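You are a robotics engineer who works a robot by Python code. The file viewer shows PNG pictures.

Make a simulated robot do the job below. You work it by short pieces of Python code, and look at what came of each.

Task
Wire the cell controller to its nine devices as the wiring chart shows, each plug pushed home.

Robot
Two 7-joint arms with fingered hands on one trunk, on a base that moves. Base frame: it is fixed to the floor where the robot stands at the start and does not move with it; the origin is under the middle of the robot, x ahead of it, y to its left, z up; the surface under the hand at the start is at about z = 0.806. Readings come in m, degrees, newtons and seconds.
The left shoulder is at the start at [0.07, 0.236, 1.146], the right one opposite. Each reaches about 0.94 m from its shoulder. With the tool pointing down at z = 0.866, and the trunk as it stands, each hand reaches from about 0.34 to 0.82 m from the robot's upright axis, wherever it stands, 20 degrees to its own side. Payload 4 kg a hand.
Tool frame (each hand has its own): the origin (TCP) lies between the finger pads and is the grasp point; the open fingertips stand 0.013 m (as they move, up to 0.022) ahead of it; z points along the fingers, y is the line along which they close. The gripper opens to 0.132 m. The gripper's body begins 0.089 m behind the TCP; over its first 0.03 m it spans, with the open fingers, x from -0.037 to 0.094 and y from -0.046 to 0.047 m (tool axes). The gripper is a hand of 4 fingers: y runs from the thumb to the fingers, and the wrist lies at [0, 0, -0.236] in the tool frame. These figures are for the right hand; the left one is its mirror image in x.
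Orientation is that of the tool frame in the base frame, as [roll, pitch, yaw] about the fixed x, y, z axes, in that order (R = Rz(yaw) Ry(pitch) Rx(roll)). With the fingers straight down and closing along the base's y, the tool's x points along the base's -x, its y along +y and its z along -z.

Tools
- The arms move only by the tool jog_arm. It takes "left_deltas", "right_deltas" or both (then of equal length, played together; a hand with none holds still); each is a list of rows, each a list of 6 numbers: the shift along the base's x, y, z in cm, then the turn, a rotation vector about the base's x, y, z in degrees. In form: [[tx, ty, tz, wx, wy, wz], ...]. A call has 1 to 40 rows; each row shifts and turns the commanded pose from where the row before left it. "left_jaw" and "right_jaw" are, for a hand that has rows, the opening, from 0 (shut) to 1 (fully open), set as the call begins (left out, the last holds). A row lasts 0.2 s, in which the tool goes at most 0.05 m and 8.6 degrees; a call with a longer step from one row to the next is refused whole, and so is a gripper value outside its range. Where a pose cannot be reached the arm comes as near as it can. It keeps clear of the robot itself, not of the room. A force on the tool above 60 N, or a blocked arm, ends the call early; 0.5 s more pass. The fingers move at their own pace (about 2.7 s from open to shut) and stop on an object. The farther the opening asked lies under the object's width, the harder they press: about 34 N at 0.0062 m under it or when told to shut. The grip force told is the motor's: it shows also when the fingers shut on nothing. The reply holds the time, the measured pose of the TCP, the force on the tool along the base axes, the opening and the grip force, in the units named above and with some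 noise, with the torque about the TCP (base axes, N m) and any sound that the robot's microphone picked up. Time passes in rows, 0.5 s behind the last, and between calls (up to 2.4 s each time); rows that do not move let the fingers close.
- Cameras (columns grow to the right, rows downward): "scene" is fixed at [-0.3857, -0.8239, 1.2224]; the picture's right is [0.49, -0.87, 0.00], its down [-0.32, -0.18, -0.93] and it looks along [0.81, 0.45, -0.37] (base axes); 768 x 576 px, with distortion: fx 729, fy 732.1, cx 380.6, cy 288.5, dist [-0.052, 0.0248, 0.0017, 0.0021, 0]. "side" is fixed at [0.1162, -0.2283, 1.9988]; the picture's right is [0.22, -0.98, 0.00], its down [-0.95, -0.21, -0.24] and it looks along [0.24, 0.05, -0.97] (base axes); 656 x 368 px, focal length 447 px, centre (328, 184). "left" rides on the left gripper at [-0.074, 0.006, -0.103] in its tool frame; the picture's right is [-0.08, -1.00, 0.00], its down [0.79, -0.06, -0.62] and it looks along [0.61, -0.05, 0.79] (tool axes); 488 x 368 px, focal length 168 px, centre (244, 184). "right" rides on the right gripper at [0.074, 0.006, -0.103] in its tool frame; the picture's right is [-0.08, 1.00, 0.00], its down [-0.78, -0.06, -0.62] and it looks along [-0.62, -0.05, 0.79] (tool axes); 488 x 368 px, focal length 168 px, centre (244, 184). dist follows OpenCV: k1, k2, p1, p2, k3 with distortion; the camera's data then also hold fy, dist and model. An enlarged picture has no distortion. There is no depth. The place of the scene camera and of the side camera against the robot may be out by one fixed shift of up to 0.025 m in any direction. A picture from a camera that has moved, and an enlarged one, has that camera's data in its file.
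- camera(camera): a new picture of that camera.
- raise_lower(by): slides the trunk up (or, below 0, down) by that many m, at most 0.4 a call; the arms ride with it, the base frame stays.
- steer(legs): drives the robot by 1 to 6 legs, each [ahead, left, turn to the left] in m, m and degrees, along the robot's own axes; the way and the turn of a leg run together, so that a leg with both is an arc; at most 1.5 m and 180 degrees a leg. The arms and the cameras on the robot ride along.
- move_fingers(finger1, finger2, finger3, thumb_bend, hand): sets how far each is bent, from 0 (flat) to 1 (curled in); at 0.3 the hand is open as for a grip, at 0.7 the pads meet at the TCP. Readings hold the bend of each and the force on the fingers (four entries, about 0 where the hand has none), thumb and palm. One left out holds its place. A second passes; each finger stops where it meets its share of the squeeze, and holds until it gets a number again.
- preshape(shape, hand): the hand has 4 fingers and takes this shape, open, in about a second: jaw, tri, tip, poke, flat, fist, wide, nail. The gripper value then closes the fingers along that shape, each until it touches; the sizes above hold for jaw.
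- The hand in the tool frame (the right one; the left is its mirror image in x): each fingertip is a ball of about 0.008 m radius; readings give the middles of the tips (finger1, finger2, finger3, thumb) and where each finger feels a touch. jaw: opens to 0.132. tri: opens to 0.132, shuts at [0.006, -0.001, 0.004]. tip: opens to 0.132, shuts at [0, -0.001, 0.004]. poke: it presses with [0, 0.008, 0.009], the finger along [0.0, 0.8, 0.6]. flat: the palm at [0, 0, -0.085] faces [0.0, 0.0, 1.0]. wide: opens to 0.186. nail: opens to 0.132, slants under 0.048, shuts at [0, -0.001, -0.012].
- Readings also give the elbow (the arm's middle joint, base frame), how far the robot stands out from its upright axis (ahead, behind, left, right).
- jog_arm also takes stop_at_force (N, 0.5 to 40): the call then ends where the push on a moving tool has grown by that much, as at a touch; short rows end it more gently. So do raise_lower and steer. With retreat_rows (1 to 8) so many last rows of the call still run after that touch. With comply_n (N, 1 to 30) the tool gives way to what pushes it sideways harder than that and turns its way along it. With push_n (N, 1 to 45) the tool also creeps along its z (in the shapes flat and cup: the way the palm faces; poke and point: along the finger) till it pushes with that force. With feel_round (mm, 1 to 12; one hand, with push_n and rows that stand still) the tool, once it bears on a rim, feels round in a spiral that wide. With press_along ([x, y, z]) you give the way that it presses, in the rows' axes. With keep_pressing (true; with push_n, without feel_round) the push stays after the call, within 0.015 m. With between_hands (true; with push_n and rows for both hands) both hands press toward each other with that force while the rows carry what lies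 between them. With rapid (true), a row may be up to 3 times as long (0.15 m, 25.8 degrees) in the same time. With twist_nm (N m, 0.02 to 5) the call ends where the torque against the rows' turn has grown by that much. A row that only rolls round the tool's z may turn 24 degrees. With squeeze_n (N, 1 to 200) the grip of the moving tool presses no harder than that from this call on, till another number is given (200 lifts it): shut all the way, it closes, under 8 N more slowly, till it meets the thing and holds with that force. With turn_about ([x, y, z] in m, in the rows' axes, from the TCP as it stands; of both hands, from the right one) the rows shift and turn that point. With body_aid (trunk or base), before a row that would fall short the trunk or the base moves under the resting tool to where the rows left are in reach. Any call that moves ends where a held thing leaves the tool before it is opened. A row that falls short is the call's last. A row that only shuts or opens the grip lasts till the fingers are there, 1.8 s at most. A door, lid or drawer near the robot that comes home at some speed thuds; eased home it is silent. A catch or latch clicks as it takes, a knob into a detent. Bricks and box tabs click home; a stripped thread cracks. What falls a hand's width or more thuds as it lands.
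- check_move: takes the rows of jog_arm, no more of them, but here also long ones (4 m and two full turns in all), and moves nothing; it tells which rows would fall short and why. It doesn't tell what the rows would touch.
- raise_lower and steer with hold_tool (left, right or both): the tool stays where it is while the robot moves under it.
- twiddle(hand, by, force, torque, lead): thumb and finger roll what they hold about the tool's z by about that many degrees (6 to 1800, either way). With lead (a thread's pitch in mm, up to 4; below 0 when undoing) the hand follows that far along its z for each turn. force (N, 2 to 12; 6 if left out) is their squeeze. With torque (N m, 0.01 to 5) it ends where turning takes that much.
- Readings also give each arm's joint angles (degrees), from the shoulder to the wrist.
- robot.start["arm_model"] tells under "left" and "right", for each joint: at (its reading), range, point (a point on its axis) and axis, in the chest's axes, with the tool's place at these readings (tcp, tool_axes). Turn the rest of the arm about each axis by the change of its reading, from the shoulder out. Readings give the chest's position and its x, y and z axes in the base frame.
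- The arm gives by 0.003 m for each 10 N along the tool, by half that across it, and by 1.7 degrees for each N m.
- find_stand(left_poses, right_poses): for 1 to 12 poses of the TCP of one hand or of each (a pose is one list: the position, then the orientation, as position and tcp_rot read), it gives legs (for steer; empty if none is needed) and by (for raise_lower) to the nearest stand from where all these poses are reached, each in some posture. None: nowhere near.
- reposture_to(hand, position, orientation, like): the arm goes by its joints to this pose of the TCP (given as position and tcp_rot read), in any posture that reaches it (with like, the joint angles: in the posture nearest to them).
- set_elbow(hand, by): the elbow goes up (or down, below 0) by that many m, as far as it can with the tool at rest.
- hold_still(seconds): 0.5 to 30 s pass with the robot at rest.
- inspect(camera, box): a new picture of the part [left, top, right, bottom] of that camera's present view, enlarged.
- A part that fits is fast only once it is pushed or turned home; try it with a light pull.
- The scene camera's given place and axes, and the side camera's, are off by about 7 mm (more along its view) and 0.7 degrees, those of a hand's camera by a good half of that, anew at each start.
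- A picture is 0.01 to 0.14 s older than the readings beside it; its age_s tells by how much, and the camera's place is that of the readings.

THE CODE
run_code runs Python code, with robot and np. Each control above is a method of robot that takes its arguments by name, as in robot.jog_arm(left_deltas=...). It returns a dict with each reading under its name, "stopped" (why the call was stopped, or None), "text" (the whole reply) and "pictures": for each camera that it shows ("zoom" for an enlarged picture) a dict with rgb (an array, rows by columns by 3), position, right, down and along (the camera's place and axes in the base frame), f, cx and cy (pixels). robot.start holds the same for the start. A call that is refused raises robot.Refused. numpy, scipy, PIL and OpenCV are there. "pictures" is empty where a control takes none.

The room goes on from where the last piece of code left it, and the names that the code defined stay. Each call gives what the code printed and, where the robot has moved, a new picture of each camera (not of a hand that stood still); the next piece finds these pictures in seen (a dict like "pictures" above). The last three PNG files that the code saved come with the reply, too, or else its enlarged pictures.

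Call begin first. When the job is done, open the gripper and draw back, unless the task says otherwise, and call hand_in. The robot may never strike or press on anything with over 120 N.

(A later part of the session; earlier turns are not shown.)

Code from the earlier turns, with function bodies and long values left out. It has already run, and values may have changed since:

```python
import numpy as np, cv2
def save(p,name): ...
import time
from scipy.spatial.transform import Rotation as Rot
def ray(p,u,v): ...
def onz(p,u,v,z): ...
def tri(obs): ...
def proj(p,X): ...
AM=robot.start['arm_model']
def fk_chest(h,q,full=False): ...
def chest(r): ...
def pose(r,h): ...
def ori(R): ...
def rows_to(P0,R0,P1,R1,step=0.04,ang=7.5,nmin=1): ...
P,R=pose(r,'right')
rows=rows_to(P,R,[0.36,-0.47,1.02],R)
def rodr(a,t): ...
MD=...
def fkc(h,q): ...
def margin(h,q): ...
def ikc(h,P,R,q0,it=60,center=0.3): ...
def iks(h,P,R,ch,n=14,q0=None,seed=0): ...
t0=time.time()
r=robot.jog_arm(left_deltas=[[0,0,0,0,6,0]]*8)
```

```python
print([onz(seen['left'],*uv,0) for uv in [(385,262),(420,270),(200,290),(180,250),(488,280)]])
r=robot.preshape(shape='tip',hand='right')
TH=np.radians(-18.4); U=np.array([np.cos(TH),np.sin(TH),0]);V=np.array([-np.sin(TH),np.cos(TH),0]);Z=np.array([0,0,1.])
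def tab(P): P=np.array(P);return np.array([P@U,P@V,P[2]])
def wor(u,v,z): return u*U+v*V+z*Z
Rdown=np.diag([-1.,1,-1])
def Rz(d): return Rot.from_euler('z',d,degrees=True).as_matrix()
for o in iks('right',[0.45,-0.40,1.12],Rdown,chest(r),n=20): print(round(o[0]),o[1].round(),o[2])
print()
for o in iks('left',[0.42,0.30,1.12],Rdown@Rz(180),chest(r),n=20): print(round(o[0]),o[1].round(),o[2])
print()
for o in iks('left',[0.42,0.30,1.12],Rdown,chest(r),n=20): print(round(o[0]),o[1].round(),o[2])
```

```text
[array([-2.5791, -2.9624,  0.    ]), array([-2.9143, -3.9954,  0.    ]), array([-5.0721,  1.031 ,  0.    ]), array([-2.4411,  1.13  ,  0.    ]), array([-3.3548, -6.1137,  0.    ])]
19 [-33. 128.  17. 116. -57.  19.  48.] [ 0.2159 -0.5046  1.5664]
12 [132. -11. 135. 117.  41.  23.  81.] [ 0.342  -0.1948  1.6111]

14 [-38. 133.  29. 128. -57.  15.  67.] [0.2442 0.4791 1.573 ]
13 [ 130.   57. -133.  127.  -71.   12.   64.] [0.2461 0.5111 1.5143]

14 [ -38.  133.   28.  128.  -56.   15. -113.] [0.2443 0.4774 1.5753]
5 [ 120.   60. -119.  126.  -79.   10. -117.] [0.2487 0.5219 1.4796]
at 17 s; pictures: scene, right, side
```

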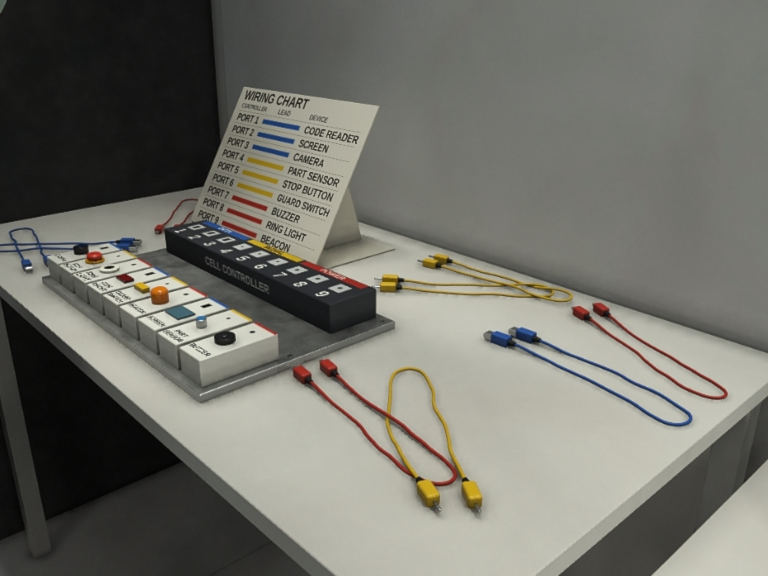

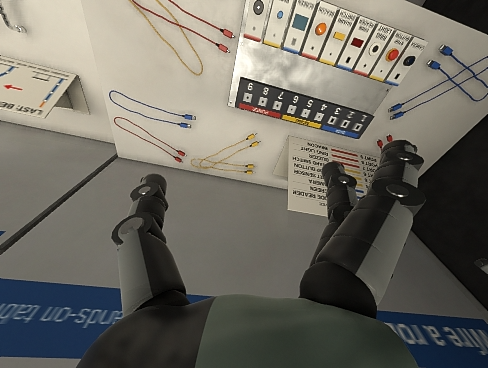

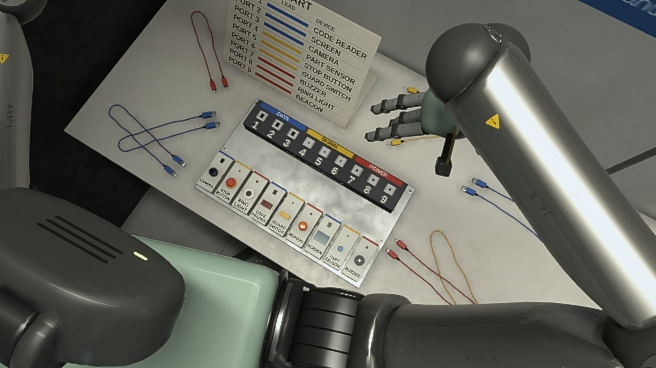

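```python
def dirv(az): a=np.radians(az);return np.cos(a)*U+np.sin(a)*V   # table azimuth: 0 away, 90 left
def Rtool(az,tilt,cam_up=True,h='right'):
    # tool z leans toward table azimuth az by tilt from straight down
    d=dirv(az);t=np.radians(tilt)
    z=np.sin(t)*d-np.cos(t)*Z; x=np.cos(t)*d+np.sin(t)*Z
    if not cam_up: x=-x
    if h=='left': x=-x
    return np.c_[x,np.cross(z,x),z]
def vchest(u,v,z,hd=0): return wor(u,v,z),Rz(-18.4+hd)
for st in [(-0.1,0.1,1.4),(-0.2,0.1,1.4),(-0.2,0.1,1.25)]:
  print('stand',st)
  for nm,P,R in [('devR',wor(.333,-.2,.86),Rtool(0,52)),('devL',wor(.333,.25,.86),Rtool(0,52)),('p5',wor(.493,.025,.87),Rtool(0,52)),
               ('pickRedC',wor(.36,-.28,.815),Rtool(60,38,False))]:
    for o in iks('right',P,R,vchest(*st),n=10)[:3]: print('  ',nm,round(o[0]),o[1].round(),tab(o[2]))
```

```text
stand (-0.1, 0.1, 1.4)
   devR 31 [-25.  47. -31. 113.  25. -30. 128.] [-0.1142 -0.379   1.1648]
   devR 30 [-34.  12.   4. 114.  -5. -27. 104.] [-0.1997 -0.2074  1.1023]
   devL 14 [  49.   -9. -114.   79.  -27.  -87. -129.] [ 0.2158 -0.0548  1.1708]
   devL 7 [ -0. -16. -68.  70.  67. -30.  94.] [-0.0234 -0.0124  1.0742]
   p5 32 [  4.   9. -42.  89.  34. -41. 102.] [ 0.0168 -0.1658  1.057 ]
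   p5 16 [  73.   17. -131.   91.  -12.  -64. -130.] [ 0.2843 -0.2141  1.2821]
   p5 7 [  59.   26. -116.   91.    9.  -64. -165.] [ 0.2399 -0.2595  1.2245]
   pickRedC 50 [ 46.  68. -97.  80. -15.  22. -47.] [ 0.0774 -0.4457  1.2884]
   pickRedC 50 [ 20.  65. -56.  78. -34.  17. -61.] [ 0.041  -0.4388  1.247 ]
   pickRedC 35 [  7.  58. -31.  75. -49.  11. -72.] [ 0.0189 -0.4201  1.2072]
stand (-0.2, 0.1, 1.4)
   devR 41 [-17.  21.  -6. 103.  -2. -32. 113.] [-0.2006 -0.257   1.0808]
   devL 11 [  57.  -12. -115.   66.  -32.  -71. -124.] [ 0.1398 -0.0354  1.2089]
   devL 9 [ 19. -14. -75.  59.  57. -46. 115.] [-0.0193 -0.0238  1.0905]
   p5 25 [ 17.   2. -35.  71.  23. -38. 107.] [-0.0066 -0.1313  1.076 ]
   p5 22 [  71.   14. -125.   72.  -12.  -49. -137.] [ 0.184  -0.1952  1.2709]
   pickRedC 54 [ 51.  54. -93.  59. -26.  29. -50.] [ 0.0431 -0.3989  1.2575]
   pickRedC 30 [ 34.  48. -49.  50. -54.  16. -77.] [ 0.0244 -0.3765  1.2054]
   pickRedC 23 [ 40.  -0.  65.  53.  47. -88. 110.] [ 0.0995 -0.1606  1.1429]
stand (-0.2, 0.1, 1.25)
   devR 19 [-16.  12.  11. 125. -27. -55. 119.] [-0.195  -0.2114  0.9158]
   devR 2 [ 27.  73. -67. 126.   5. -51. 170.] [-0.0644 -0.4583  1.1405]
   devL 19 [  52.   -4.  -82.   86.  -59.  -91. -128.] [ 0.1393 -0.0768  1.0419]
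   devL 18 [  51.   -5. -104.   86.   61.  -91.  133.] [ 0.1301 -0.0757  1.0307]
   devL 2 [ 14. -21. -63.  81.  78. -46.  71.] [-0.0453  0.0165  0.9492]
   p5 36 [  82.   24. -111.   93.  -37.  -54. -128.] [ 0.1917 -0.2476  1.1977]
   p5 32 [ 23.   9. -40.  94.  27. -63. 106.] [ 0.0229 -0.1721  0.9414]
   pickRedC 31 [ 43.  67. -57.  80. -53.  17. -53.] [-0.0119 -0.4443  1.1463]
   pickRedC 2 [  38.  -10.   65.   86.   -9. -113.  167.] [ 0.0927 -0.1042  0.9874]
at 17 s; pictures: none, as the robot has not moved
```

```python
print([tab(onz(seen['scene'],*uv,0)) for uv in [(0,538),(60,518),(150,490)]])
print('table corners',[tab(onz(seen['side'],*uv,0.806)) for uv in [(64,131),(600,170),(150,0)]])
print('chart',[tab(tri([(seen['scene'],*a),(seen['side'],*b)])[0]) for a,b in [((380,106),(381,37))]], tab(onz(seen['scene'],394,251,0.808)))
def base(r):
    x,y,hd=r['robot x, y, heading'];return np.array([x,y,0.]),hd
def drive_to(u,v,hd=0,**kw):
    global r
    r=robot.hold_still(seconds=0.5)
    p,h=base(r); d=Rz(-h)@(wor(u,v,0)-p); dh=(-18.4+hd)-h
    legs=[]
    if np.linalg.norm(d)>0.005: legs.append([float(d[0]),float(d[1]),0])
    if abs(dh)>0.7: legs.append([0,0,float(dh)])
    if legs: r=robot.steer(legs=legs,**kw)
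    p,h=base(r); print('base',tab(p),h+18.4,r['stopped'])
    return r
r=drive_to(-0.17,0.05); print(r['text'])
```

```text
[array([0.1562, 0.7782, 0.    ]), array([0.2965, 0.754 , 0.    ]), array([0.5228, 0.7063, 0.    ])]
table corners [array([0.1834, 0.6945, 0.806 ]), array([ 0.8601, -0.6528,  0.806 ]), array([0.6535, 0.7406, 0.806 ])]
chart [array([0.7489, 0.0223, 1.0564])] [ 0.7365 -0.0181  0.808 ]
base [-0.168   0.0538  0.    ] 0.5 None
t: 20.1
left_position: [0.5018, 0.0516, 1.3064]
left_tcp_rot: [179.9, -5.8, 162.2]
left_ft_force: [0.4, -0.2, 0.5]
left_ft_torque: [0.03, -0.02, -0.03]
left_gripper_width: 0.1316
left_grip_force: 0.0
left_shape: jaw
left_bend: [0.3, 0.3, 0.3, 0.3]
left_finger forces: [0.0, 0.1, 0.0, 0.0, 0.1, 0.0]
left_fingertips: [[-0.023, 0.0748, 0.0054], [0.0002, 0.0736, 0.0052], [0.0228, 0.074, 0.0047], [0.0, -0.0757, 0.0046]]
left_joint angles: [127.6, -1.3, -144.6, 50.9, -85.1, 65.7, -147.9]
left_elbow: [0.2598, 0.1937, 1.5887]
right_position: [0.124, -0.3293, 1.3379]
right_tcp_rot: [179.9, -0.1, 162.1]
right_ft_force: [-0.6, 0.3, -0.2]
right_ft_torque: [0.0, -0.01, -0.01]
right_gripper_width: 0.1319
right_grip_force: 0.1
right_shape: tip
right_bend: [0.01, 0.3, 0.01, 0.25]
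right_finger forces: [0.0, 0.1, 0.0, 0.1, 0.1, 0.1]
right_fingertips: [[0.0226, 0.1019, -0.0119], [-0.0001, 0.0734, 0.0063], [-0.0235, 0.102, -0.0116], [0.0, -0.0764, 0.0032]]
right_joint angles: [170.3, 49.1, -142.6, 122.2, -83.8, 45.6, 52.3]
right_elbow: [-0.167, -0.4012, 1.632]
trunk travel left (down, up): [-0.875, 0.065]
robot x, y, heading: [-0.1424, 0.1041, -17.9]
stands out: [0.745, 0.288, 0.301, 0.571]
chest position: [-0.1422, 0.0985, 1.3958]
chest axes: [[0.9516, -0.3073, -0.0035], [0.3073, 0.9516, 0.0016], [0.0028, -0.0026, 1.0]]
at 20 s; pictures: scene, right, left, side
```

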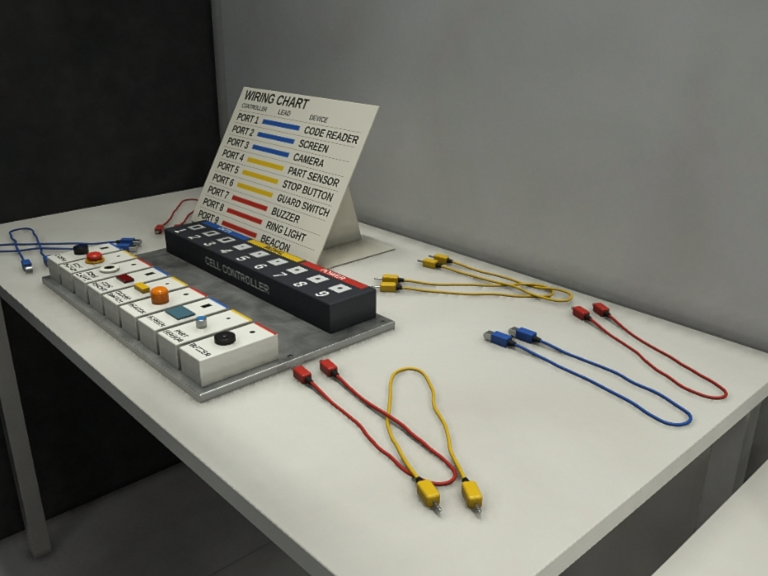

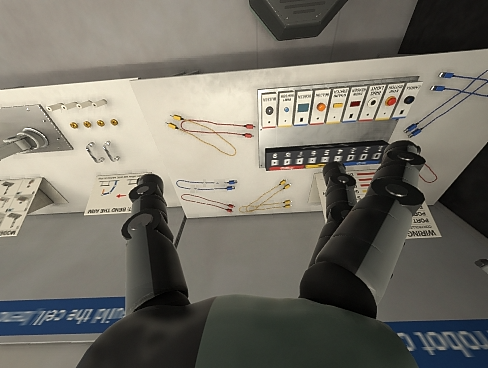

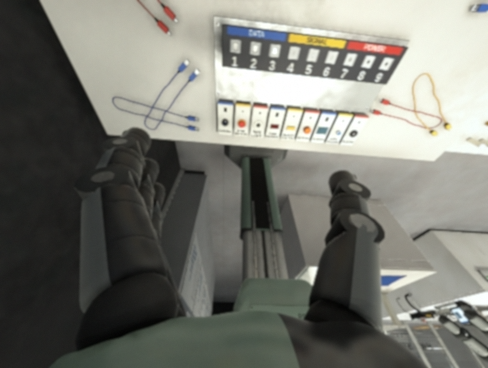

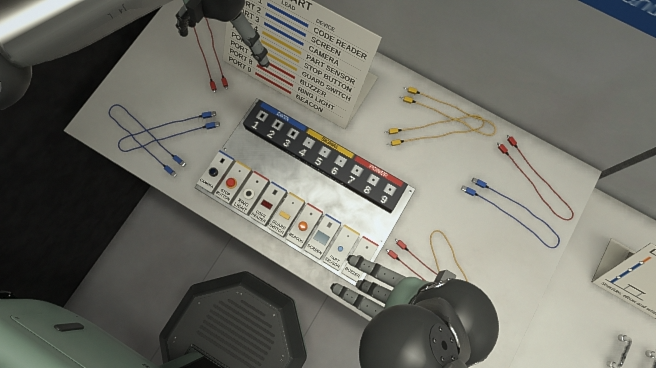

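```python
print([tab(onz(seen['left'],*uv,0)) for uv in [(288,195),(365,197),(280,213),(205,172),(178,170),(180,150),(215,320),(208,250)]])
print([tab(onz(seen['right'],*uv,0)) for uv in [(398,55),(412,0)]])
def state():
    global r
    r=robot.hold_still(seconds=0.5); return r
def repost(h,P,R,like):
    global r
    r=robot.reposture_to(hand=h,position=[float(x) for x in P],orientation=[float(x) for x in ori(R)],like=[float(x) for x in like])
    print(r['stopped'],r[h+'_joint angles'],tab(r[h+'_position']))
    return r
Pp=wor(0.30,-0.15,1.15);Rp=Rtool(0,45)
for o in iks('right',Pp,Rp,chest(r),n=12): print(round(o[0]),o[1].round(),tab(o[2]))
Pl=wor(0.22,0.36,1.15);Rl=Rtool(0,70,True,'left')
for o in iks('left',Pl,Rl,chest(r),n=12): print(round(o[0]),o[1].round(),tab(o[2]))
z=robot.inspect(camera='left',box=[130,120,450,360])
```

```text
[array([-0.9324, -0.4435,  0.    ]), array([-0.8756, -1.3947,  0.    ]), array([-1.302 , -0.4317,  0.    ]), array([-0.6593,  0.5465,  0.    ]), array([-0.6588,  0.8343,  0.    ]), array([-0.402 ,  0.7687,  0.    ]), array([-10.6763,   0.7608,   0.    ]), array([-2.557 ,  0.6292,  0.    ])]
[array([0.2319, 0.7765, 0.    ]), array([-0.0277,  0.7323, -0.    ])]
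at 20 s; pictures: 032_zoom.png
```

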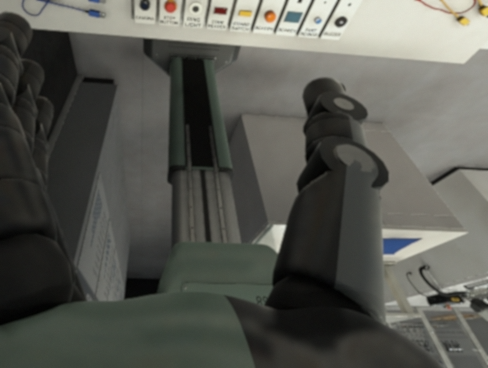

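```python
def fkw(h,q,rr=None):
    c,C=chest(rr or r);P,R,pts,axs=fkc(h,q);return c+C@P,C@R,c+pts@C.T
for h,q in [('left',[-15,8,0,105,0,0,0]),('left',[-15,8,0,105,0,-20,0]),('right',[0,25,-20,100,0,-30,100])]:
    P,R,pts=fkw(h,q);print(h,tab(P),'z',tab(R[:,2]),'x',tab(R[:,0]),'elbow',tab(pts[3]),'wrist',tab(pts[5]))
Pp=wor(0.42,-0.15,1.08);Rp=Rtool(0,55)
for o in iks('right',Pp,Rp,chest(r),n=12): print(round(o[0]),o[1].round(),tab(o[2]))
```

```text
left [0.4336 0.3214 1.0236] z [ 0.9996 -0.0274 -0.0022] x [0.0274 0.9904 0.1355] elbow [-0.1613  0.3334  1.0559] wrist [0.1973 0.3277 1.024 ]
left [0.4195 0.3327 0.9435] z [ 0.9399  0.0206 -0.341 ] x [0.0274 0.9904 0.1355] elbow [-0.1613  0.3334  1.0559] wrist [0.1973 0.3277 1.024 ]
right [ 0.4769 -0.1582  0.9478] z [ 0.8817  0.1548 -0.4457] x [0.3729 0.3501 0.8593] elbow [-0.0674 -0.3222  1.0763] wrist [ 0.2686 -0.1948  1.053 ]
18 [  84.   55. -108.  126.  -31.  -64. -141.] [ 0.1236 -0.4527  1.3609]
17 [  1.  22. -20. 127.  14. -69. 107.] [-0.0624 -0.3039  1.0696]
17 [  6.  34. -26. 127.   1. -70. 132.] [-0.0374 -0.3689  1.1053]
at 20 s; pictures: none, as the robot has not moved
```

```python
q=[-42,10,0,132,0,0,0]
P,R,pts=fkw('left',q);print(tab(P),tab(pts[3]))
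repost('left',P,R,q)
repost('right',Pp,Rp,[1,22,-20,127,14,-69,107]);print(r['text'])
```

```text
[0.2835 0.2841 1.0856] [-0.3083  0.344   1.1211]
None [-42.1, 9.9, -0.5, 132.2, 0.4, 0.0, -0.4] [0.2842 0.2833 1.0848]
None [1.4, 24.4, -20.8, 126.9, 10.1, -69.6, 112.4] [ 0.4193 -0.1489  1.08  ]
t: 35.4
left_position: [0.3579, 0.1804, 1.0866]
left_tcp_rot: [90.4, -7.4, 65.6]
left_ft_force: [0.0, -0.5, 0.6]
left_ft_torque: [-0.04, 0.01, 0.02]
left_gripper_width: 0.1317
left_grip_force: 0.0
left_shape: jaw
left_bend: [0.3, 0.3, 0.3, 0.3]
left_finger forces: [0.1, 0.0, 0.1, 0.0, 0.1, 0.1]
left_fingertips: [[-0.023, 0.0748, 0.0054], [0.0002, 0.0736, 0.0052], [0.0228, 0.074, 0.0047], [0.0, -0.0757, 0.0046]]
left_joint angles: [-42.1, 10.0, -0.5, 132.2, 0.5, -0.1, -0.3]
left_elbow: [-0.1847, 0.426, 1.1195]
right_position: [0.3509, -0.2736, 1.08]
right_tcp_rot: [-179.7, -55.1, -18.9]
right_ft_force: [1.1, 0.7, 0.2]
right_ft_torque: [0.0, 0.01, -0.03]
right_gripper_width: 0.1319
right_grip_force: 0.0
right_shape: tip
right_bend: [0.01, 0.3, 0.01, 0.25]
right_finger forces: [0.0, 0.0, 0.0, 0.1, 0.0, 0.1]
right_fingertips: [[0.0226, 0.1019, -0.0119], [-0.0001, 0.0734, 0.0063], [-0.0235, 0.102, -0.0116], [0.0, -0.0764, 0.0032]]
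right_joint angles: [1.4, 24.4, -20.8, 126.9, 10.1, -69.6, 112.4]
right_elbow: [-0.1576, -0.2792, 1.0755]
trunk travel left (down, up): [-0.875, 0.065]
robot x, y, heading: [-0.1424, 0.1041, -17.9]
stands out: [0.608, 0.288, 0.354, 0.444]
chest position: [-0.1436, 0.102, 1.3952]
chest axes: [[0.9517, -0.3071, -0.001], [0.3071, 0.9517, 0.0], [0.001, -0.0003, 1.0]]
at 35 s; pictures: scene, right, left, side
```

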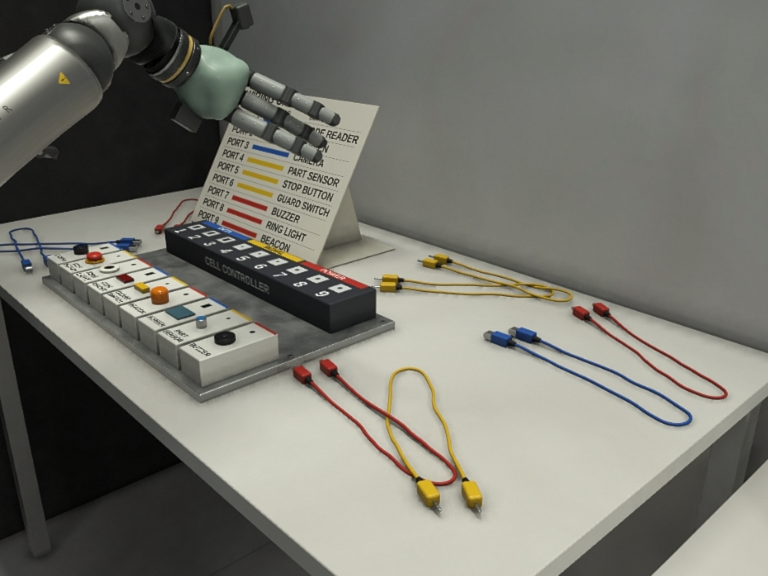

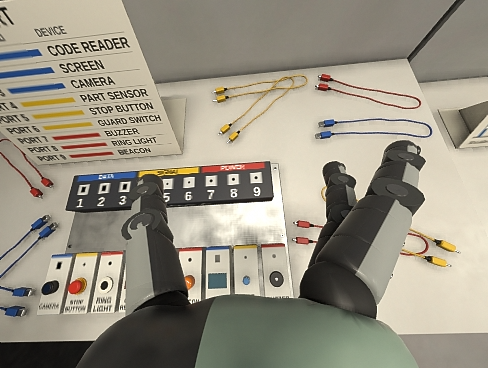

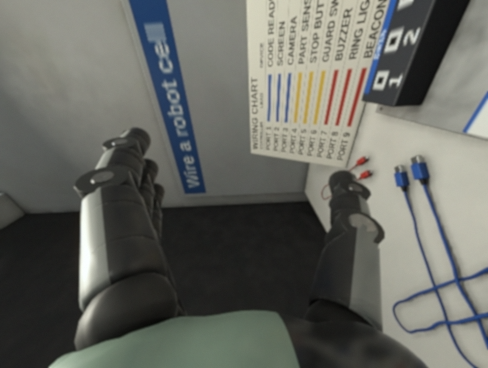

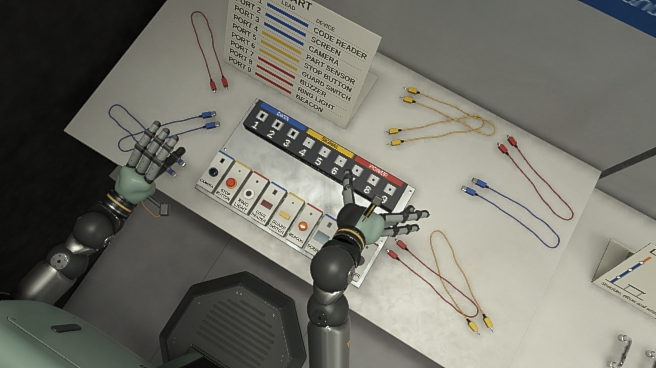

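```python
def jog(h,rows,**kw):
    global r
    r=robot.jog_arm(**{h+'_deltas':rows},**kw)
    if r['stopped'] or 'out of reach' in r['text']:
        print('!!',r['stopped'],[l for l in r['text'].split('\n') if 'reach' in l])
    for l in r['text'].split('\n'):
        if any(w in l for w in ('sound','click','thud','heard','microphone')): print('>>',l)
    return r
def goto(P,R=None,h='right',step=0.04,ang=7.5,nmin=1,check=True,**kw):
    P0,R0=pose(r,h)
    if R is None: R=R0
    rows=rows_to(P0,R0,np.array(P),R,step,ang,nmin)
    if check and len(rows)>1:
        t=robot.check_move(**{h+'_deltas':rows[:40]})['text']
        if 'fall short' in t: raise RuntimeError(t)
    for i in range(0,len(rows),40):
        jog(h,rows[i:i+40],**kw)
        if r['stopped']: break
    return r
q=[-58,14,-10,135,0,0,0]
P,R,pts=fkw('left',q);print(tab(P),tab(pts[3]))
q=[-50,12,25,138,0,0,0]
P,R,pts=fkw('left',q);print(tab(P),tab(pts[3]))
q=[-55,10,-20,135,0,0,0]
P,R,pts=fkw('left',q);print(tab(P),tab(pts[3]))
```

```text
[0.1698 0.198  1.016 ] [-0.3755  0.3643  1.1892]
[0.244  0.4629 1.1539] [-0.3447  0.371   1.1563]
[0.1716 0.1217 1.0441] [-0.3694  0.3354  1.1733]
at 35 s; pictures: none, as the robot has not moved
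```

```python
q=[-58,10,14,135,0,0,0]
P,R,pts=fkw('left',q);print(tab(P),tab(pts[3]))
repost('left',P,R,q)
drive_to(-0.17,0.15)
goto(wor(0.40,0.15,0.93),Rtool(0,45))
print(r['right_joint angles'])
def zoomat(cam,X,w=82,pic=None):
    p=pic or robot.camera(camera=cam)['pictures'][cam]
    u,v=proj(p,X);H,W=p['rgb'].shape[:2];hh=w*H/W
    l=min(max(u-w/2,0),W-w);t=min(max(v-hh/2,0),H-hh)
    return robot.inspect(camera=cam,box=[float(l),float(t),float(l+w),float(t+hh)])['pictures']['zoom']
z1=zoomat('right',wor(.493,.175,.849),120); save(z1,'a.png')
z2=zoomat('right',wor(.333,.08,.843),82); save(z2,'b.png')
```

```text
[0.1988 0.3947 1.0433] [-0.3776  0.3533  1.1883]
None [-58.6, 10.0, 14.1, 135.3, 0.1, 0.2, 0.2] [0.1985 0.3954 1.0431]
base [-0.1704  0.1491  0.    ] 0.3999999999999986 None
[24.6, 14.5, -70.3, 97.0, 48.4, -70.3, 114.1]
at 42 s; pictures: scene, right, left, side, a.png, b.png
```

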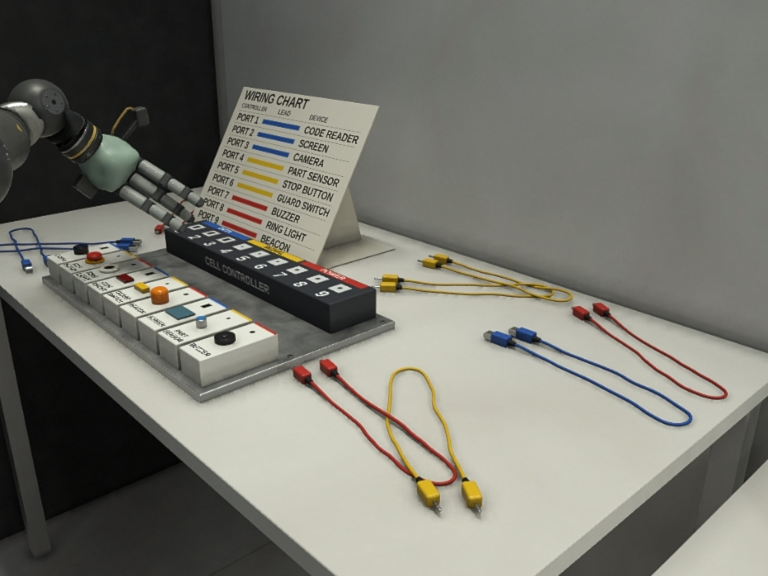

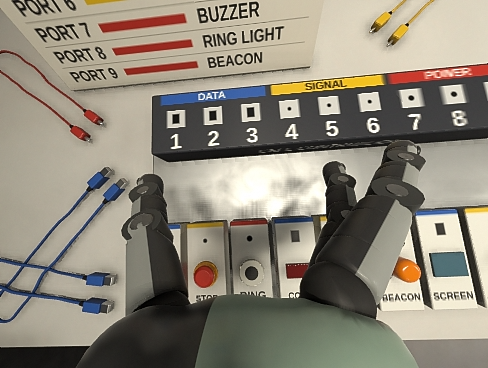

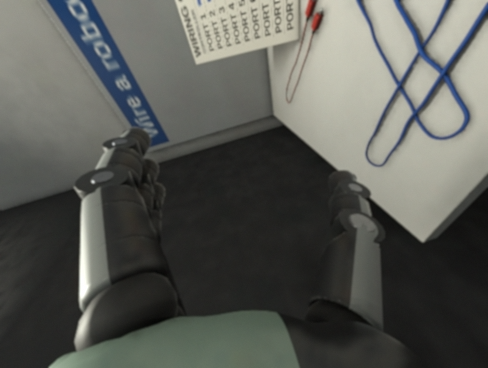

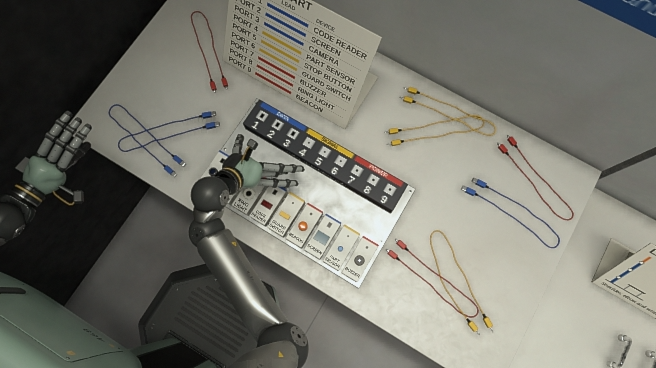

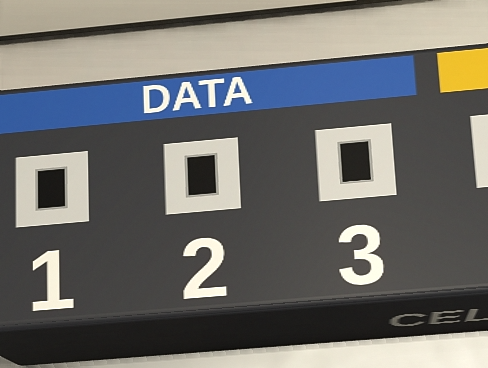

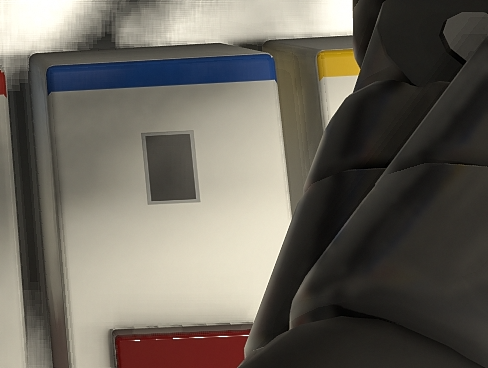

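```python
def zbox(cam,u,v,w):
    H,W={'right':(368,488),'left':(368,488),'scene':(576,768),'side':(368,656)}[cam];hh=w*H/W
    l=min(max(u-w/2,0),W-w);t=min(max(v-hh/2,0),H-hh)
    return robot.inspect(camera=cam,box=[float(l),float(t),float(l+w),float(t+hh)])['pictures']['zoom']
z1=zbox('right',103,186,82); save(z1,'a.png')
z2=zbox('right',95,292,82); save(z2,'b.png')
z3=zbox('right',88,126,82); save(z3,'c.png')
```

```text
at 42 s; pictures: a.png, b.png, c.png
```

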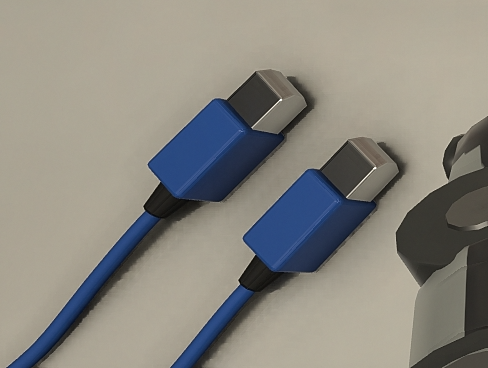

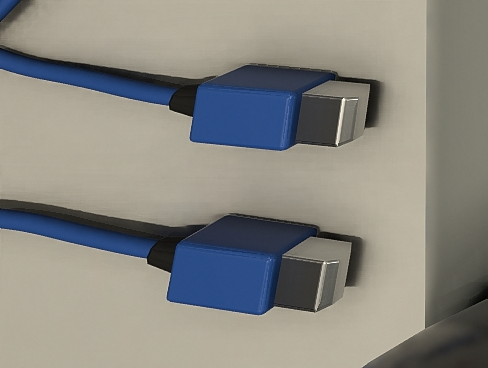

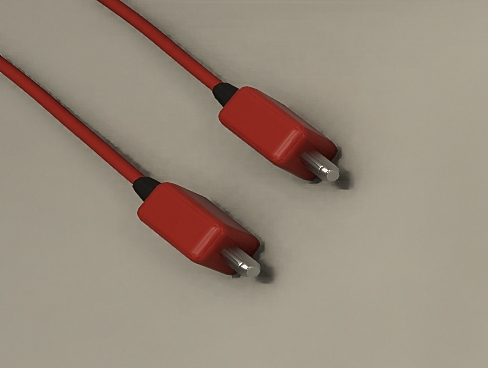

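```python
for z_ in (z1,z2,z3): print(z_['position'],z_['along'],z_['f'],z_['cx'],z_['cy'])
DEV=['camera','stop','ring','code','guard','beacon','screen','part','buzzer']
LM={}
for i in range(9):
    LM['p%d'%(i+1)]=wor(.493,.226-0.05*i,.849)
    LM[DEV[i]]=wor(.333,.25-0.0563*i,.843)
def rectify(p,X,half=0.02,res=0.0001,z=None):
    # top view of the plane z=X[2] around X; rows: -U, cols: -V
    n=int(2*half/res); g=(np.arange(n)-(n-1)/2)*res
    vv,uu=np.meshgrid(-g,-g)
    W=np.array(X)+uu.reshape(-1,1)*U+vv.reshape(-1,1)*V
    px=proj(p,W).astype(np.float32).reshape(n,n,2)
    return cv2.remap(p['rgb'],px[...,0]-0.5,px[...,1]-0.5,cv2.INTER_LINEAR,borderValue=(255,0,255))
def find_hole(p,X,kind,half=0.02,res=0.0001):
    im=rectify(p,X,half,res); g=im.astype(float).mean(2); n=g.shape[0]
    area={'b':125e-6,'y':12e-6,'r':24e-6}[kind]/res**2
    best=None
    hi=np.percentile(g,90)
    for fr in (0.5,0.6,0.4):
        m=(g<hi*fr).astype(np.uint8)
        k,lab,st,cen=cv2.connectedComponentsWithStats(m)
        for i in range(1,k):
            x,y,w,h,a=st[i]
            if x==0 or y==0 or x+w==n or y+h==n: continue
            if not 0.5*area<a<1.8*area: continue
            if a/(w*h)<0.68: continue
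            asp=h/w
            if kind=='b' and not 1.15<asp<1.75: continue
            if kind!='b' and not 0.8<asp<1.25: continue
            d=np.linalg.norm(cen[i]-(n-1)/2)
            if best is None or d<best[0]: best=(d,cen[i],w*res,h*res)
        if best: break
    if best is None: return None,im
    c=best[1]; W=np.array(X)-(c[1]-(n-1)/2)*res*U-(c[0]-(n-1)/2)*res*V
    cv2.drawMarker(im,(int(c[0]),int(c[1])),(0,255,0),cv2.MARKER_CROSS,15,1)
    return (proj(p,W),W,best[2],best[3]),im
KIND=dict(zip(['p%d'%i for i in range(1,10)],'bbbyyyrrr'));KIND.update(zip(DEV,'byrbyrbyr'))
OBS=[];VIEW=[0]
def nopic(p): return {k:v for k,v in p.items() if k!='rgb'}
def survey(cam='right',names=None,show=True,maxd=0.33):
    full=robot.camera(camera=cam)['pictures'][cam];H,W=full['rgb'].shape[:2];ims=[];VIEW[0]+=1;got=[]
    for nm in (names or LM):
        X=LM[nm];u,v=proj(full,X)
        if not(15<u<W-15 and 15<v<H-15) or (X-full['position'])@full['along']<0.03: continue
        if cam in('right','left') and np.linalg.norm(X-full['position'])>maxd: continue
        z=zbox(cam,u,v,W/6+1)
        d,im=find_hole(z,X,KIND[nm]);ims.append(cv2.resize(im,(130,130),interpolation=cv2.INTER_AREA))
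        if d: OBS.append((cam,VIEW[0],nm,nopic(z),d[0]));got.append((nm,(tab(d[1])*1000).round(1)[:2].tolist(),round(d[2]*1000,1),round(d[3]*1000,1)))
    if show: print(got)
    return ims
def sheet(ims,name,cols=9):
    h,w=ims[0].shape[:2];n=len(ims);rows=(n+cols-1)//cols
    S=np.zeros((rows*h,min(cols,n)*w,3),np.uint8)
    for i,im in enumerate(ims): S[i//cols*h:(i//cols+1)*h,i%cols*w:(i%cols+1)*w]=im
    save(S,name)
ims=survey(); sheet(ims,'a.png')
```

```text
[0.4032 0.0157 1.0563] [ 0.1339  0.008  -0.9909] 1002.1 1083.1 172.1
[0.4032 0.0157 1.0563] [ 0.1339  0.008  -0.9909] 1002.1 1130.7 -458.7
[0.4032 0.0157 1.0563] [ 0.1339  0.008  -0.9909] 1002.1 1172.4 529.2
[('p1', [496.9, 238.7], np.float64(9.1), np.float64(13.2)), ('p2', [497.2, 188.7], np.float64(9.2), np.float64(13.2)), ('stop', [336.5, 205.1], np.float64(4.6), np.float64(4.6)), ('p3', [497.5, 138.6], np.float64(9.2), np.float64(13.2)), ('ring', [336.6, 149.8], np.float64(7.7), np.float64(7.4)), ('p4', [497.8, 88.5], np.float64(4.6), np.float64(4.7)), ('code', [337.1, 94.5], np.float64(10.0), np.float64(13.7)), ('p5', [498.2, 38.3], np.float64(4.6), np.float64(4.7)), ('p6', [498.5, -12.0], np.float64(4.5), np.float64(4.7)), ('p7', [498.7, -62.2], np.float64(6.8), np.float64(6.9))]
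at 42 s; pictures: a.png
```

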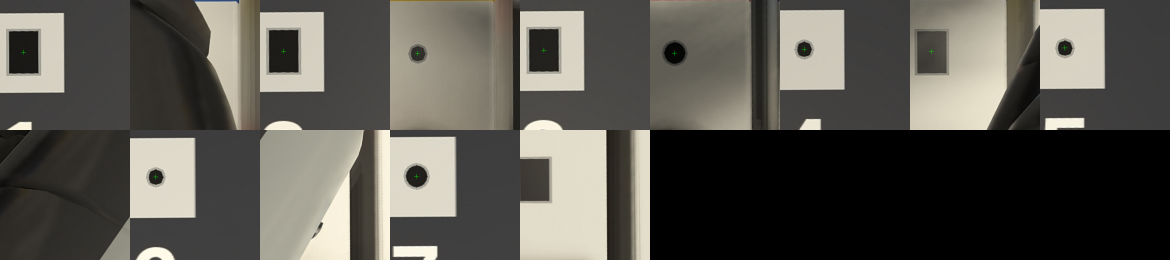

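```python
for k in LM: LM[k]=LM[k]+wor(0.004,0.013,0)
allims=[]
views=[(wor(0.40,0.22,0.94),Rtool(20,40)),(wor(0.33,0.20,0.94),Rtool(0,50)),(wor(0.38,0.08,0.94),Rtool(45,25)),(wor(0.36,0.0,0.94),Rtool(0,10)),
       (wor(0.42,-0.03,0.94),Rtool(-25,50)),(wor(0.33,-0.10,0.94),Rtool(0,50)),(wor(0.42,-0.12,0.94),Rtool(10,40))]
for P,R in views:
    try: goto(P,R)
    except RuntimeError as e: print(e);continue
    state();print(r['right_joint angles'])
    allims+=survey()
sheet(allims,'a.png',12)
```

```text
[15.9, 4.4, -48.2, 95.5, 13.2, -67.5, 107.7]
[('p1', [494.4, 238.0], np.float64(9.2), np.float64(13.2)), ('camera', [333.9, 260.6], np.float64(9.9), np.float64(13.8)), ('p2', [494.7, 187.9], np.float64(9.2), np.float64(13.1)), ('stop', [333.9, 205.3], np.float64(4.9), np.float64(4.9)), ('p3', [494.9, 137.8], np.float64(9.2), np.float64(13.2)), ('ring', [334.2, 149.8], np.float64(6.8), np.float64(6.9)), ('p4', [495.2, 87.6], np.float64(4.6), np.float64(4.7)), ('p6', [495.8, -12.9], np.float64(4.6), np.float64(4.7)), ('beacon', [334.9, -16.8], np.float64(6.7), np.float64(6.8))]
[48.6, 6.3, -114.7, 94.5, 84.0, -86.1, 120.9]
[('p1', [496.9, 237.9], np.float64(9.2), np.float64(13.3)), ('camera', [334.9, 260.4], np.float64(9.0), np.float64(13.1)), ('p2', [497.3, 187.8], np.float64(9.2), np.float64(13.2)), ('stop', [335.2, 205.0], np.float64(4.4), np.float64(4.6)), ('p3', [497.6, 137.6], np.float64(9.2), np.float64(13.2)), ('ring', [335.4, 149.4], np.float64(6.9), np.float64(6.8)), ('p4', [498.0, 87.3], np.float64(4.6), np.float64(4.7)), ('beacon', [336.2, -17.9], np.float64(6.4), np.float64(6.8))]
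[29.5, 20.4, -30.1, 95.0, -83.2, -51.8, 163.2]
[('camera', [331.3, 257.3], np.float64(9.1), np.float64(13.1)), ('p2', [493.6, 185.3], np.float64(9.3), np.float64(13.2)), ('stop', [331.5, 201.4], np.float64(4.7), np.float64(4.8)), ('p3', [493.8, 134.8], np.float64(9.3), np.float64(13.2)), ('ring', [331.7, 145.5], np.float64(6.9), np.float64(7.0)), ('p4', [494.0, 84.2], np.float64(4.6), np.float64(4.8)), ('code', [331.5, 89.5], np.float64(10.8), np.float64(14.0)), ('p5', [494.3, 33.6], np.float64(4.7), np.float64(4.7)), ('guard', [332.3, 33.6], np.float64(4.7), np.float64(4.7)), ('p6', [494.5, -17.0], np.float64(4.7), np.float64(4.8)), ('beacon', [332.5, -22.4], np.float64(6.9), np.float64(7.0)), ('screen', [332.7, -78.4], np.float64(9.2), np.float64(13.3))]
right hand would fall short: row 2, 3, 4, 5, 6, 7 (row 2: joint 5, 7 at its end (1 is at the shoulder); short by 0.012 m and 7.0 degrees; another posture of the arm reaches the last pose; with body_aid the robot looks for a place from which the rows are in reach)
right fingertips at the last pose, as now bent (base frame): [[0.328, -0.217, 0.957], [0.318, -0.184, 0.935], [0.285, -0.203, 0.949], [0.365, -0.042, 0.937]]
[44.2, 34.7, -91.0, 101.8, 40.4, -85.2, 158.5]
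[('p2', [496.5, 188.4], np.float64(9.1), np.float64(13.2)), ('p3', [496.7, 138.3], np.float64(9.2), np.float64(13.2)), ('p5', [497.3, 38.0], np.float64(4.6), np.float64(4.7)), ('guard', [336.4, 36.5], np.float64(4.6), np.float64(4.8)), ('p6', [497.6, -12.2], np.float64(4.5), np.float64(4.7)), ('beacon', [336.8, -18.9], np.float64(7.7), np.float64(7.5)), ('p7', [497.8, -62.3], np.float64(6.7), np.float64(6.9)), ('p8', [498.1, -112.5], np.float64(6.7), np.float64(6.8)), ('p9', [498.3, -162.8], np.float64(6.8), np.float64(6.9))]
[27.1, 63.9, -82.5, 122.4, 28.6, -54.3, 153.0]
[('code', [334.0, 92.1], np.float64(9.1), np.float64(13.1)), ('p5', [496.8, 38.9], np.float64(4.5), np.float64(4.7)), ('p6', [497.1, -11.3], np.float64(4.6), np.float64(4.8)), ('beacon', [334.5, -19.1], np.float64(6.8), np.float64(6.9)), ('p7', [497.3, -61.6], np.float64(6.8), np.float64(6.9)), ('screen', [334.8, -74.8], np.float64(9.0), np.float64(13.0)), ('p8', [497.6, -112.0], np.float64(6.7), np.float64(6.9)), ('part', [335.0, -130.5], np.float64(4.4), np.float64(4.6)), ('p9', [497.9, -162.4], np.float64(6.9), np.float64(6.8)), ('buzzer', [335.2, -186.3], np.float64(6.6), np.float64(7.0))]
[23.6, 56.3, -46.6, 106.7, -30.5, -41.1, 172.3]
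[('p4', [492.6, 86.7], np.float64(4.5), np.float64(4.7)), ('code', [332.6, 89.4], np.float64(9.1), np.float64(13.0)), ('p5', [493.0, 36.9], np.float64(4.6), np.float64(4.7)), ('p6', [493.3, -13.0], np.float64(4.6), np.float64(4.8)), ('p7', [493.6, -63.0], np.float64(6.7), np.float64(6.9)), ('screen', [333.4, -76.5], np.float64(9.1), np.float64(13.1)), ('p8', [493.9, -113.0], np.float64(6.7), np.float64(6.9)), ('part', [333.7, -131.9], np.float64(4.7), np.float64(4.8)), ('p9', [494.3, -163.1], np.float64(6.7), np.float64(6.8)), ('buzzer', [333.9, -187.4], np.float64(6.7), np.float64(6.9))]
at 56 s; pictures: scene, right, side, a.png
```

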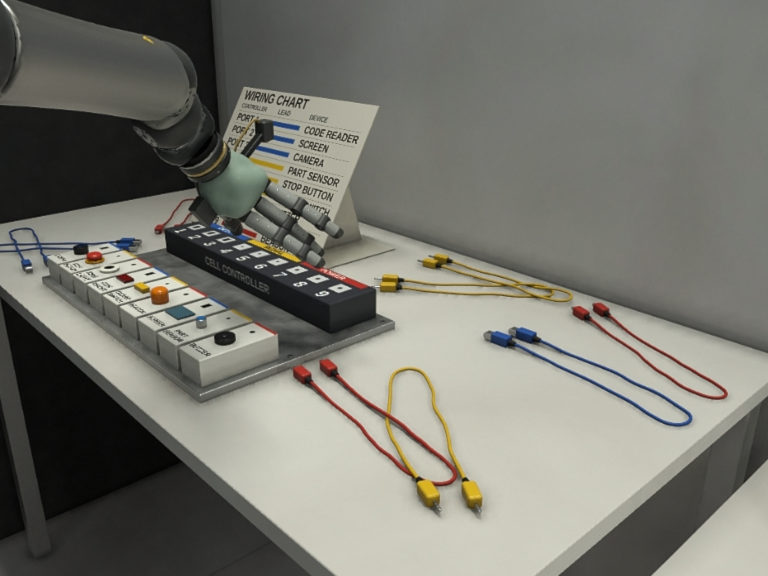

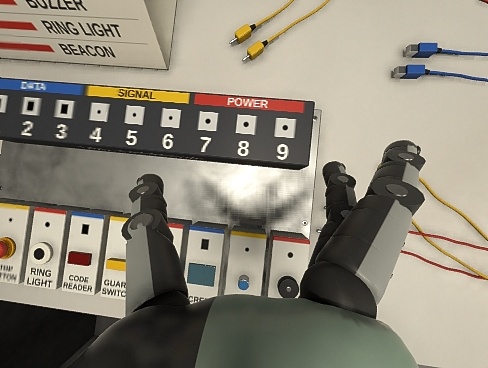

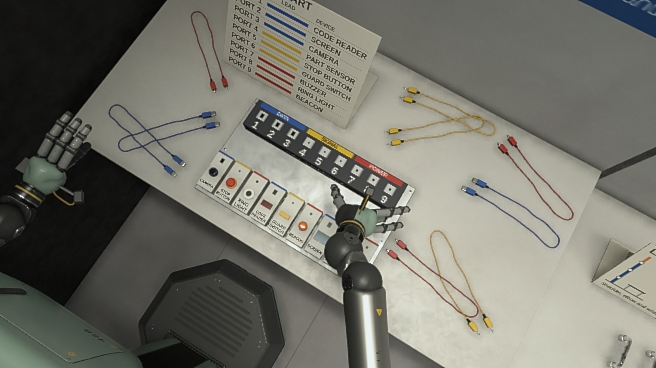

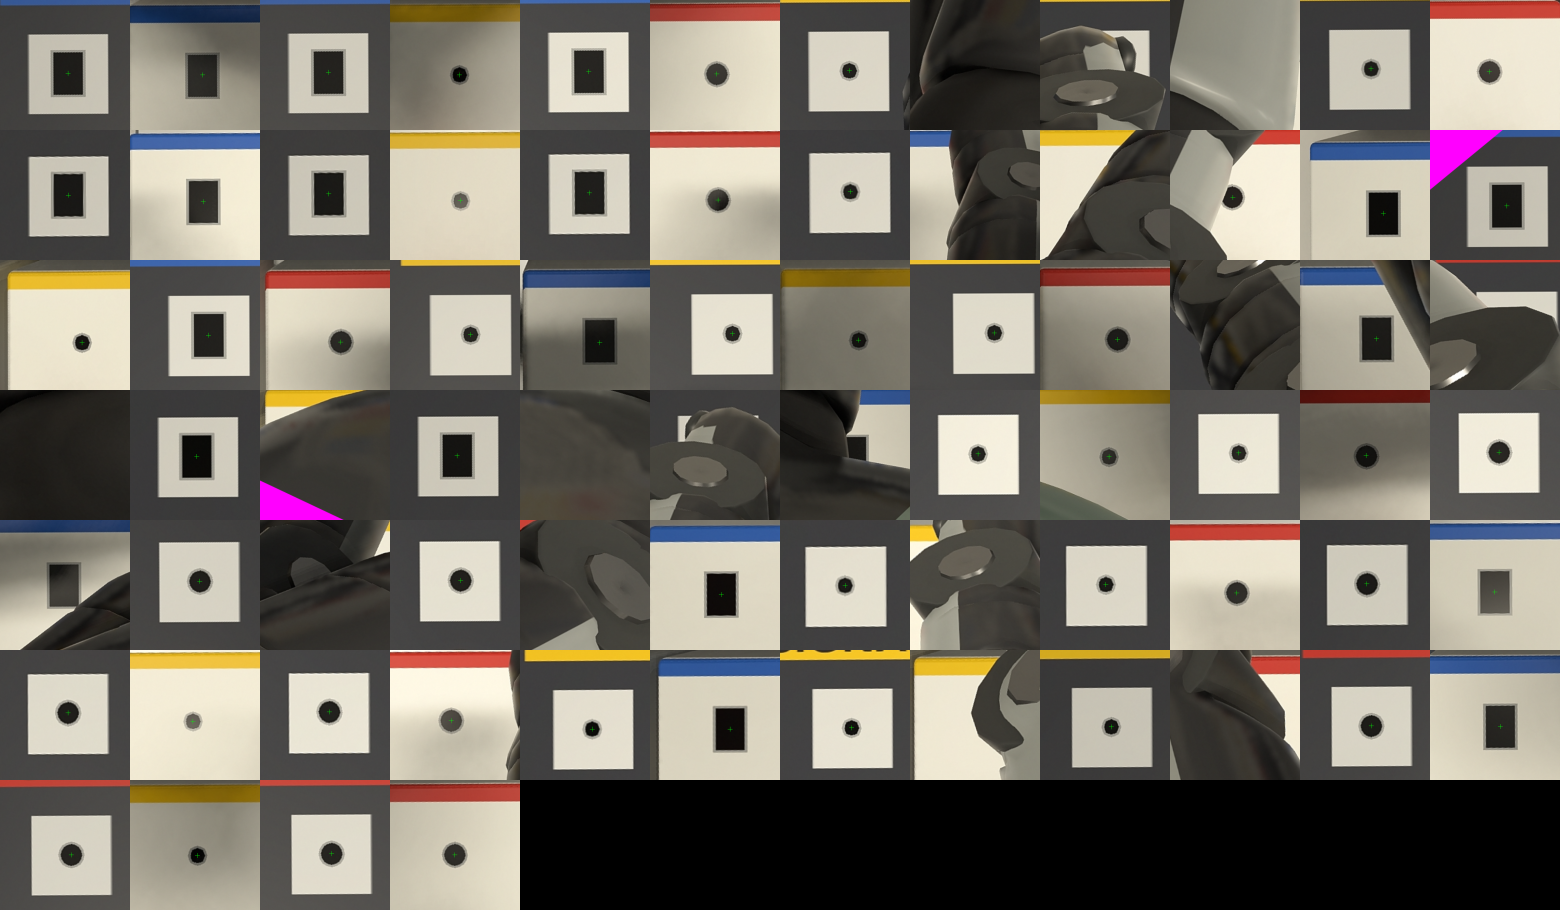

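```python
from scipy.optimize import least_squares
def corr(p,x):
    M=np.c_[p['right'],p['down'],p['along']]; M=Rot.from_matrix(M).as_matrix()
    q=dict(p); q['position']=p['position']+M@x[:3]; M2=M@Rot.from_rotvec(x[3:6]).as_matrix()
    q['right'],q['down'],q['along']=M2.T
    return q
def landmarks(y):
    a=y[0]; u=dirv(np.degrees(a)); v=dirv(np.degrees(a)+90); L={}
    for i in range(9):
        L['p%d'%(i+1)]=wor(y[1],y[2],y[3])-(i-4)*y[4]*v
        L[DEV[i]]=wor(y[5],y[6],y[7])-(i-4)*y[8]*v
    return L
def resid(x,obs):
    L=landmarks(x[6:15]);e=[]
    for cam,vw,nm,p,px in obs:
        q=corr(p,x[:6]);d=np.linalg.norm(L[nm]-q['position'])
        e+=list((proj(q,L[nm])-px)/p['f']*d*1000)
    return np.r_[e,x[:3]/0.004*0.3,x[3:6]/0.007*0.3]
x0=np.r_[np.zeros(6),0,.497,.038,.849,.05,.335,.037,.843,.0556]
obs=[o for o in OBS if o[0]=='right']
sol=least_squares(resid,x0,args=(obs,),x_scale=0.001,loss='soft_l1',f_scale=0.5)
print(sol.x[:3]*1000,np.degrees(sol.x[3:7]),sol.x[7:]*1000)
e=sol.fun[:-6].reshape(-1,2);print('rms',np.sqrt((e**2).mean()))
for vw in sorted(set(o[1] for o in obs)):
    m=[o[1]==vw for o in obs];print(vw,e[m].mean(0),e[m].std(0))
print(np.sqrt(np.diag(np.linalg.inv(sol.jac.T@sol.jac)))*1000*0.5)
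```

```text
[  0.5143  -4.1796 -11.0057] [-0.2384  0.0006  0.321  -0.0936] [498.1188  36.4332 859.8512  50.1798 336.3256  36.3879 851.9942  56.1577]
rms 0.7243972385737667
1 [0.2979 1.4268] [0.258 0.358]
2 [ 0.5805 -0.5057] [0.1658 0.3197]
3 [-1.3806 -0.1756] [0.3361 0.1473]
4 [-0.2766  0.1598] [0.2977 0.1412]
5 [0.0315 0.077 ] [0.3453 0.1829]
6 [0.3579 0.1598] [0.321  0.1939]
7 [-0.3609 -1.0495] [0.501  0.5802]
[0.5605 0.6213 1.1529 2.2045 1.071  0.742  0.7193 0.2752 0.5359 1.1957 0.0433 0.2822 0.521  1.0717 0.0542]
at 56 s; pictures: none, as the robot has not moved
```

```python
for i in range(6):
    state(); p=robot.camera(camera='right')['pictures']['right']
    z=zoomat('right',LM['p7'],82,p); d,_=find_hole(z,LM['p7'],'r')
    print(r['t'],r['right_position'],r['right_tcp_rot'],p['position'],z['position'],p['along'],(tab(d[1])*1000).round(2),d[0]-[z['cx'],z['cy']])
```

```text
56.8 [0.3612, -0.248, 0.936] [-179.9, -40.1, -8.8] [ 0.3489 -0.2531  1.0632] [ 0.3489 -0.2531  1.0632] [ 0.0435  0.0405 -0.9982] [493.41 -63.13 849.  ] [-213.6853 -373.8474]
57.3 [0.3611, -0.248, 0.936] [-179.9, -40.1, -8.8] [ 0.3488 -0.2531  1.0632] [ 0.3488 -0.2531  1.0632] [ 0.0434  0.0405 -0.9982] [493.33 -63.11 849.  ] [-214.0346 -374.0861]
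57.8 [0.3611, -0.248, 0.936] [-179.9, -40.1, -8.8] [ 0.3488 -0.2531  1.0632] [ 0.3488 -0.2531  1.0632] [ 0.0434  0.0405 -0.9982] [493.31 -63.09 849.  ] [-213.9012 -373.604 ]
58.3 [0.3611, -0.248, 0.936] [-179.9, -40.1, -8.8] [ 0.3489 -0.2531  1.0632] [ 0.3489 -0.2531  1.0632] [ 0.0434  0.0405 -0.9982] [493.39 -63.07 849.  ] [-214.0135 -373.8846]
58.9 [0.3611, -0.248, 0.936] [-179.9, -40.1, -8.8] [ 0.3489 -0.2531  1.0632] [ 0.3489 -0.2531  1.0632] [ 0.0434  0.0406 -0.9982] [493.39 -63.08 849.  ] [-213.9238 -373.8983]
59.4 [0.3611, -0.248, 0.936] [-179.9, -40.1, -8.8] [ 0.3489 -0.2531  1.0632] [ 0.3489 -0.2531  1.0632] [ 0.0434  0.0405 -0.9982] [493.39 -63.08 849.  ] [-213.9698 -373.8999]
at 59 s; pictures: scene, side, 177_zoom.png, 180_zoom.png, 183_zoom.png
```

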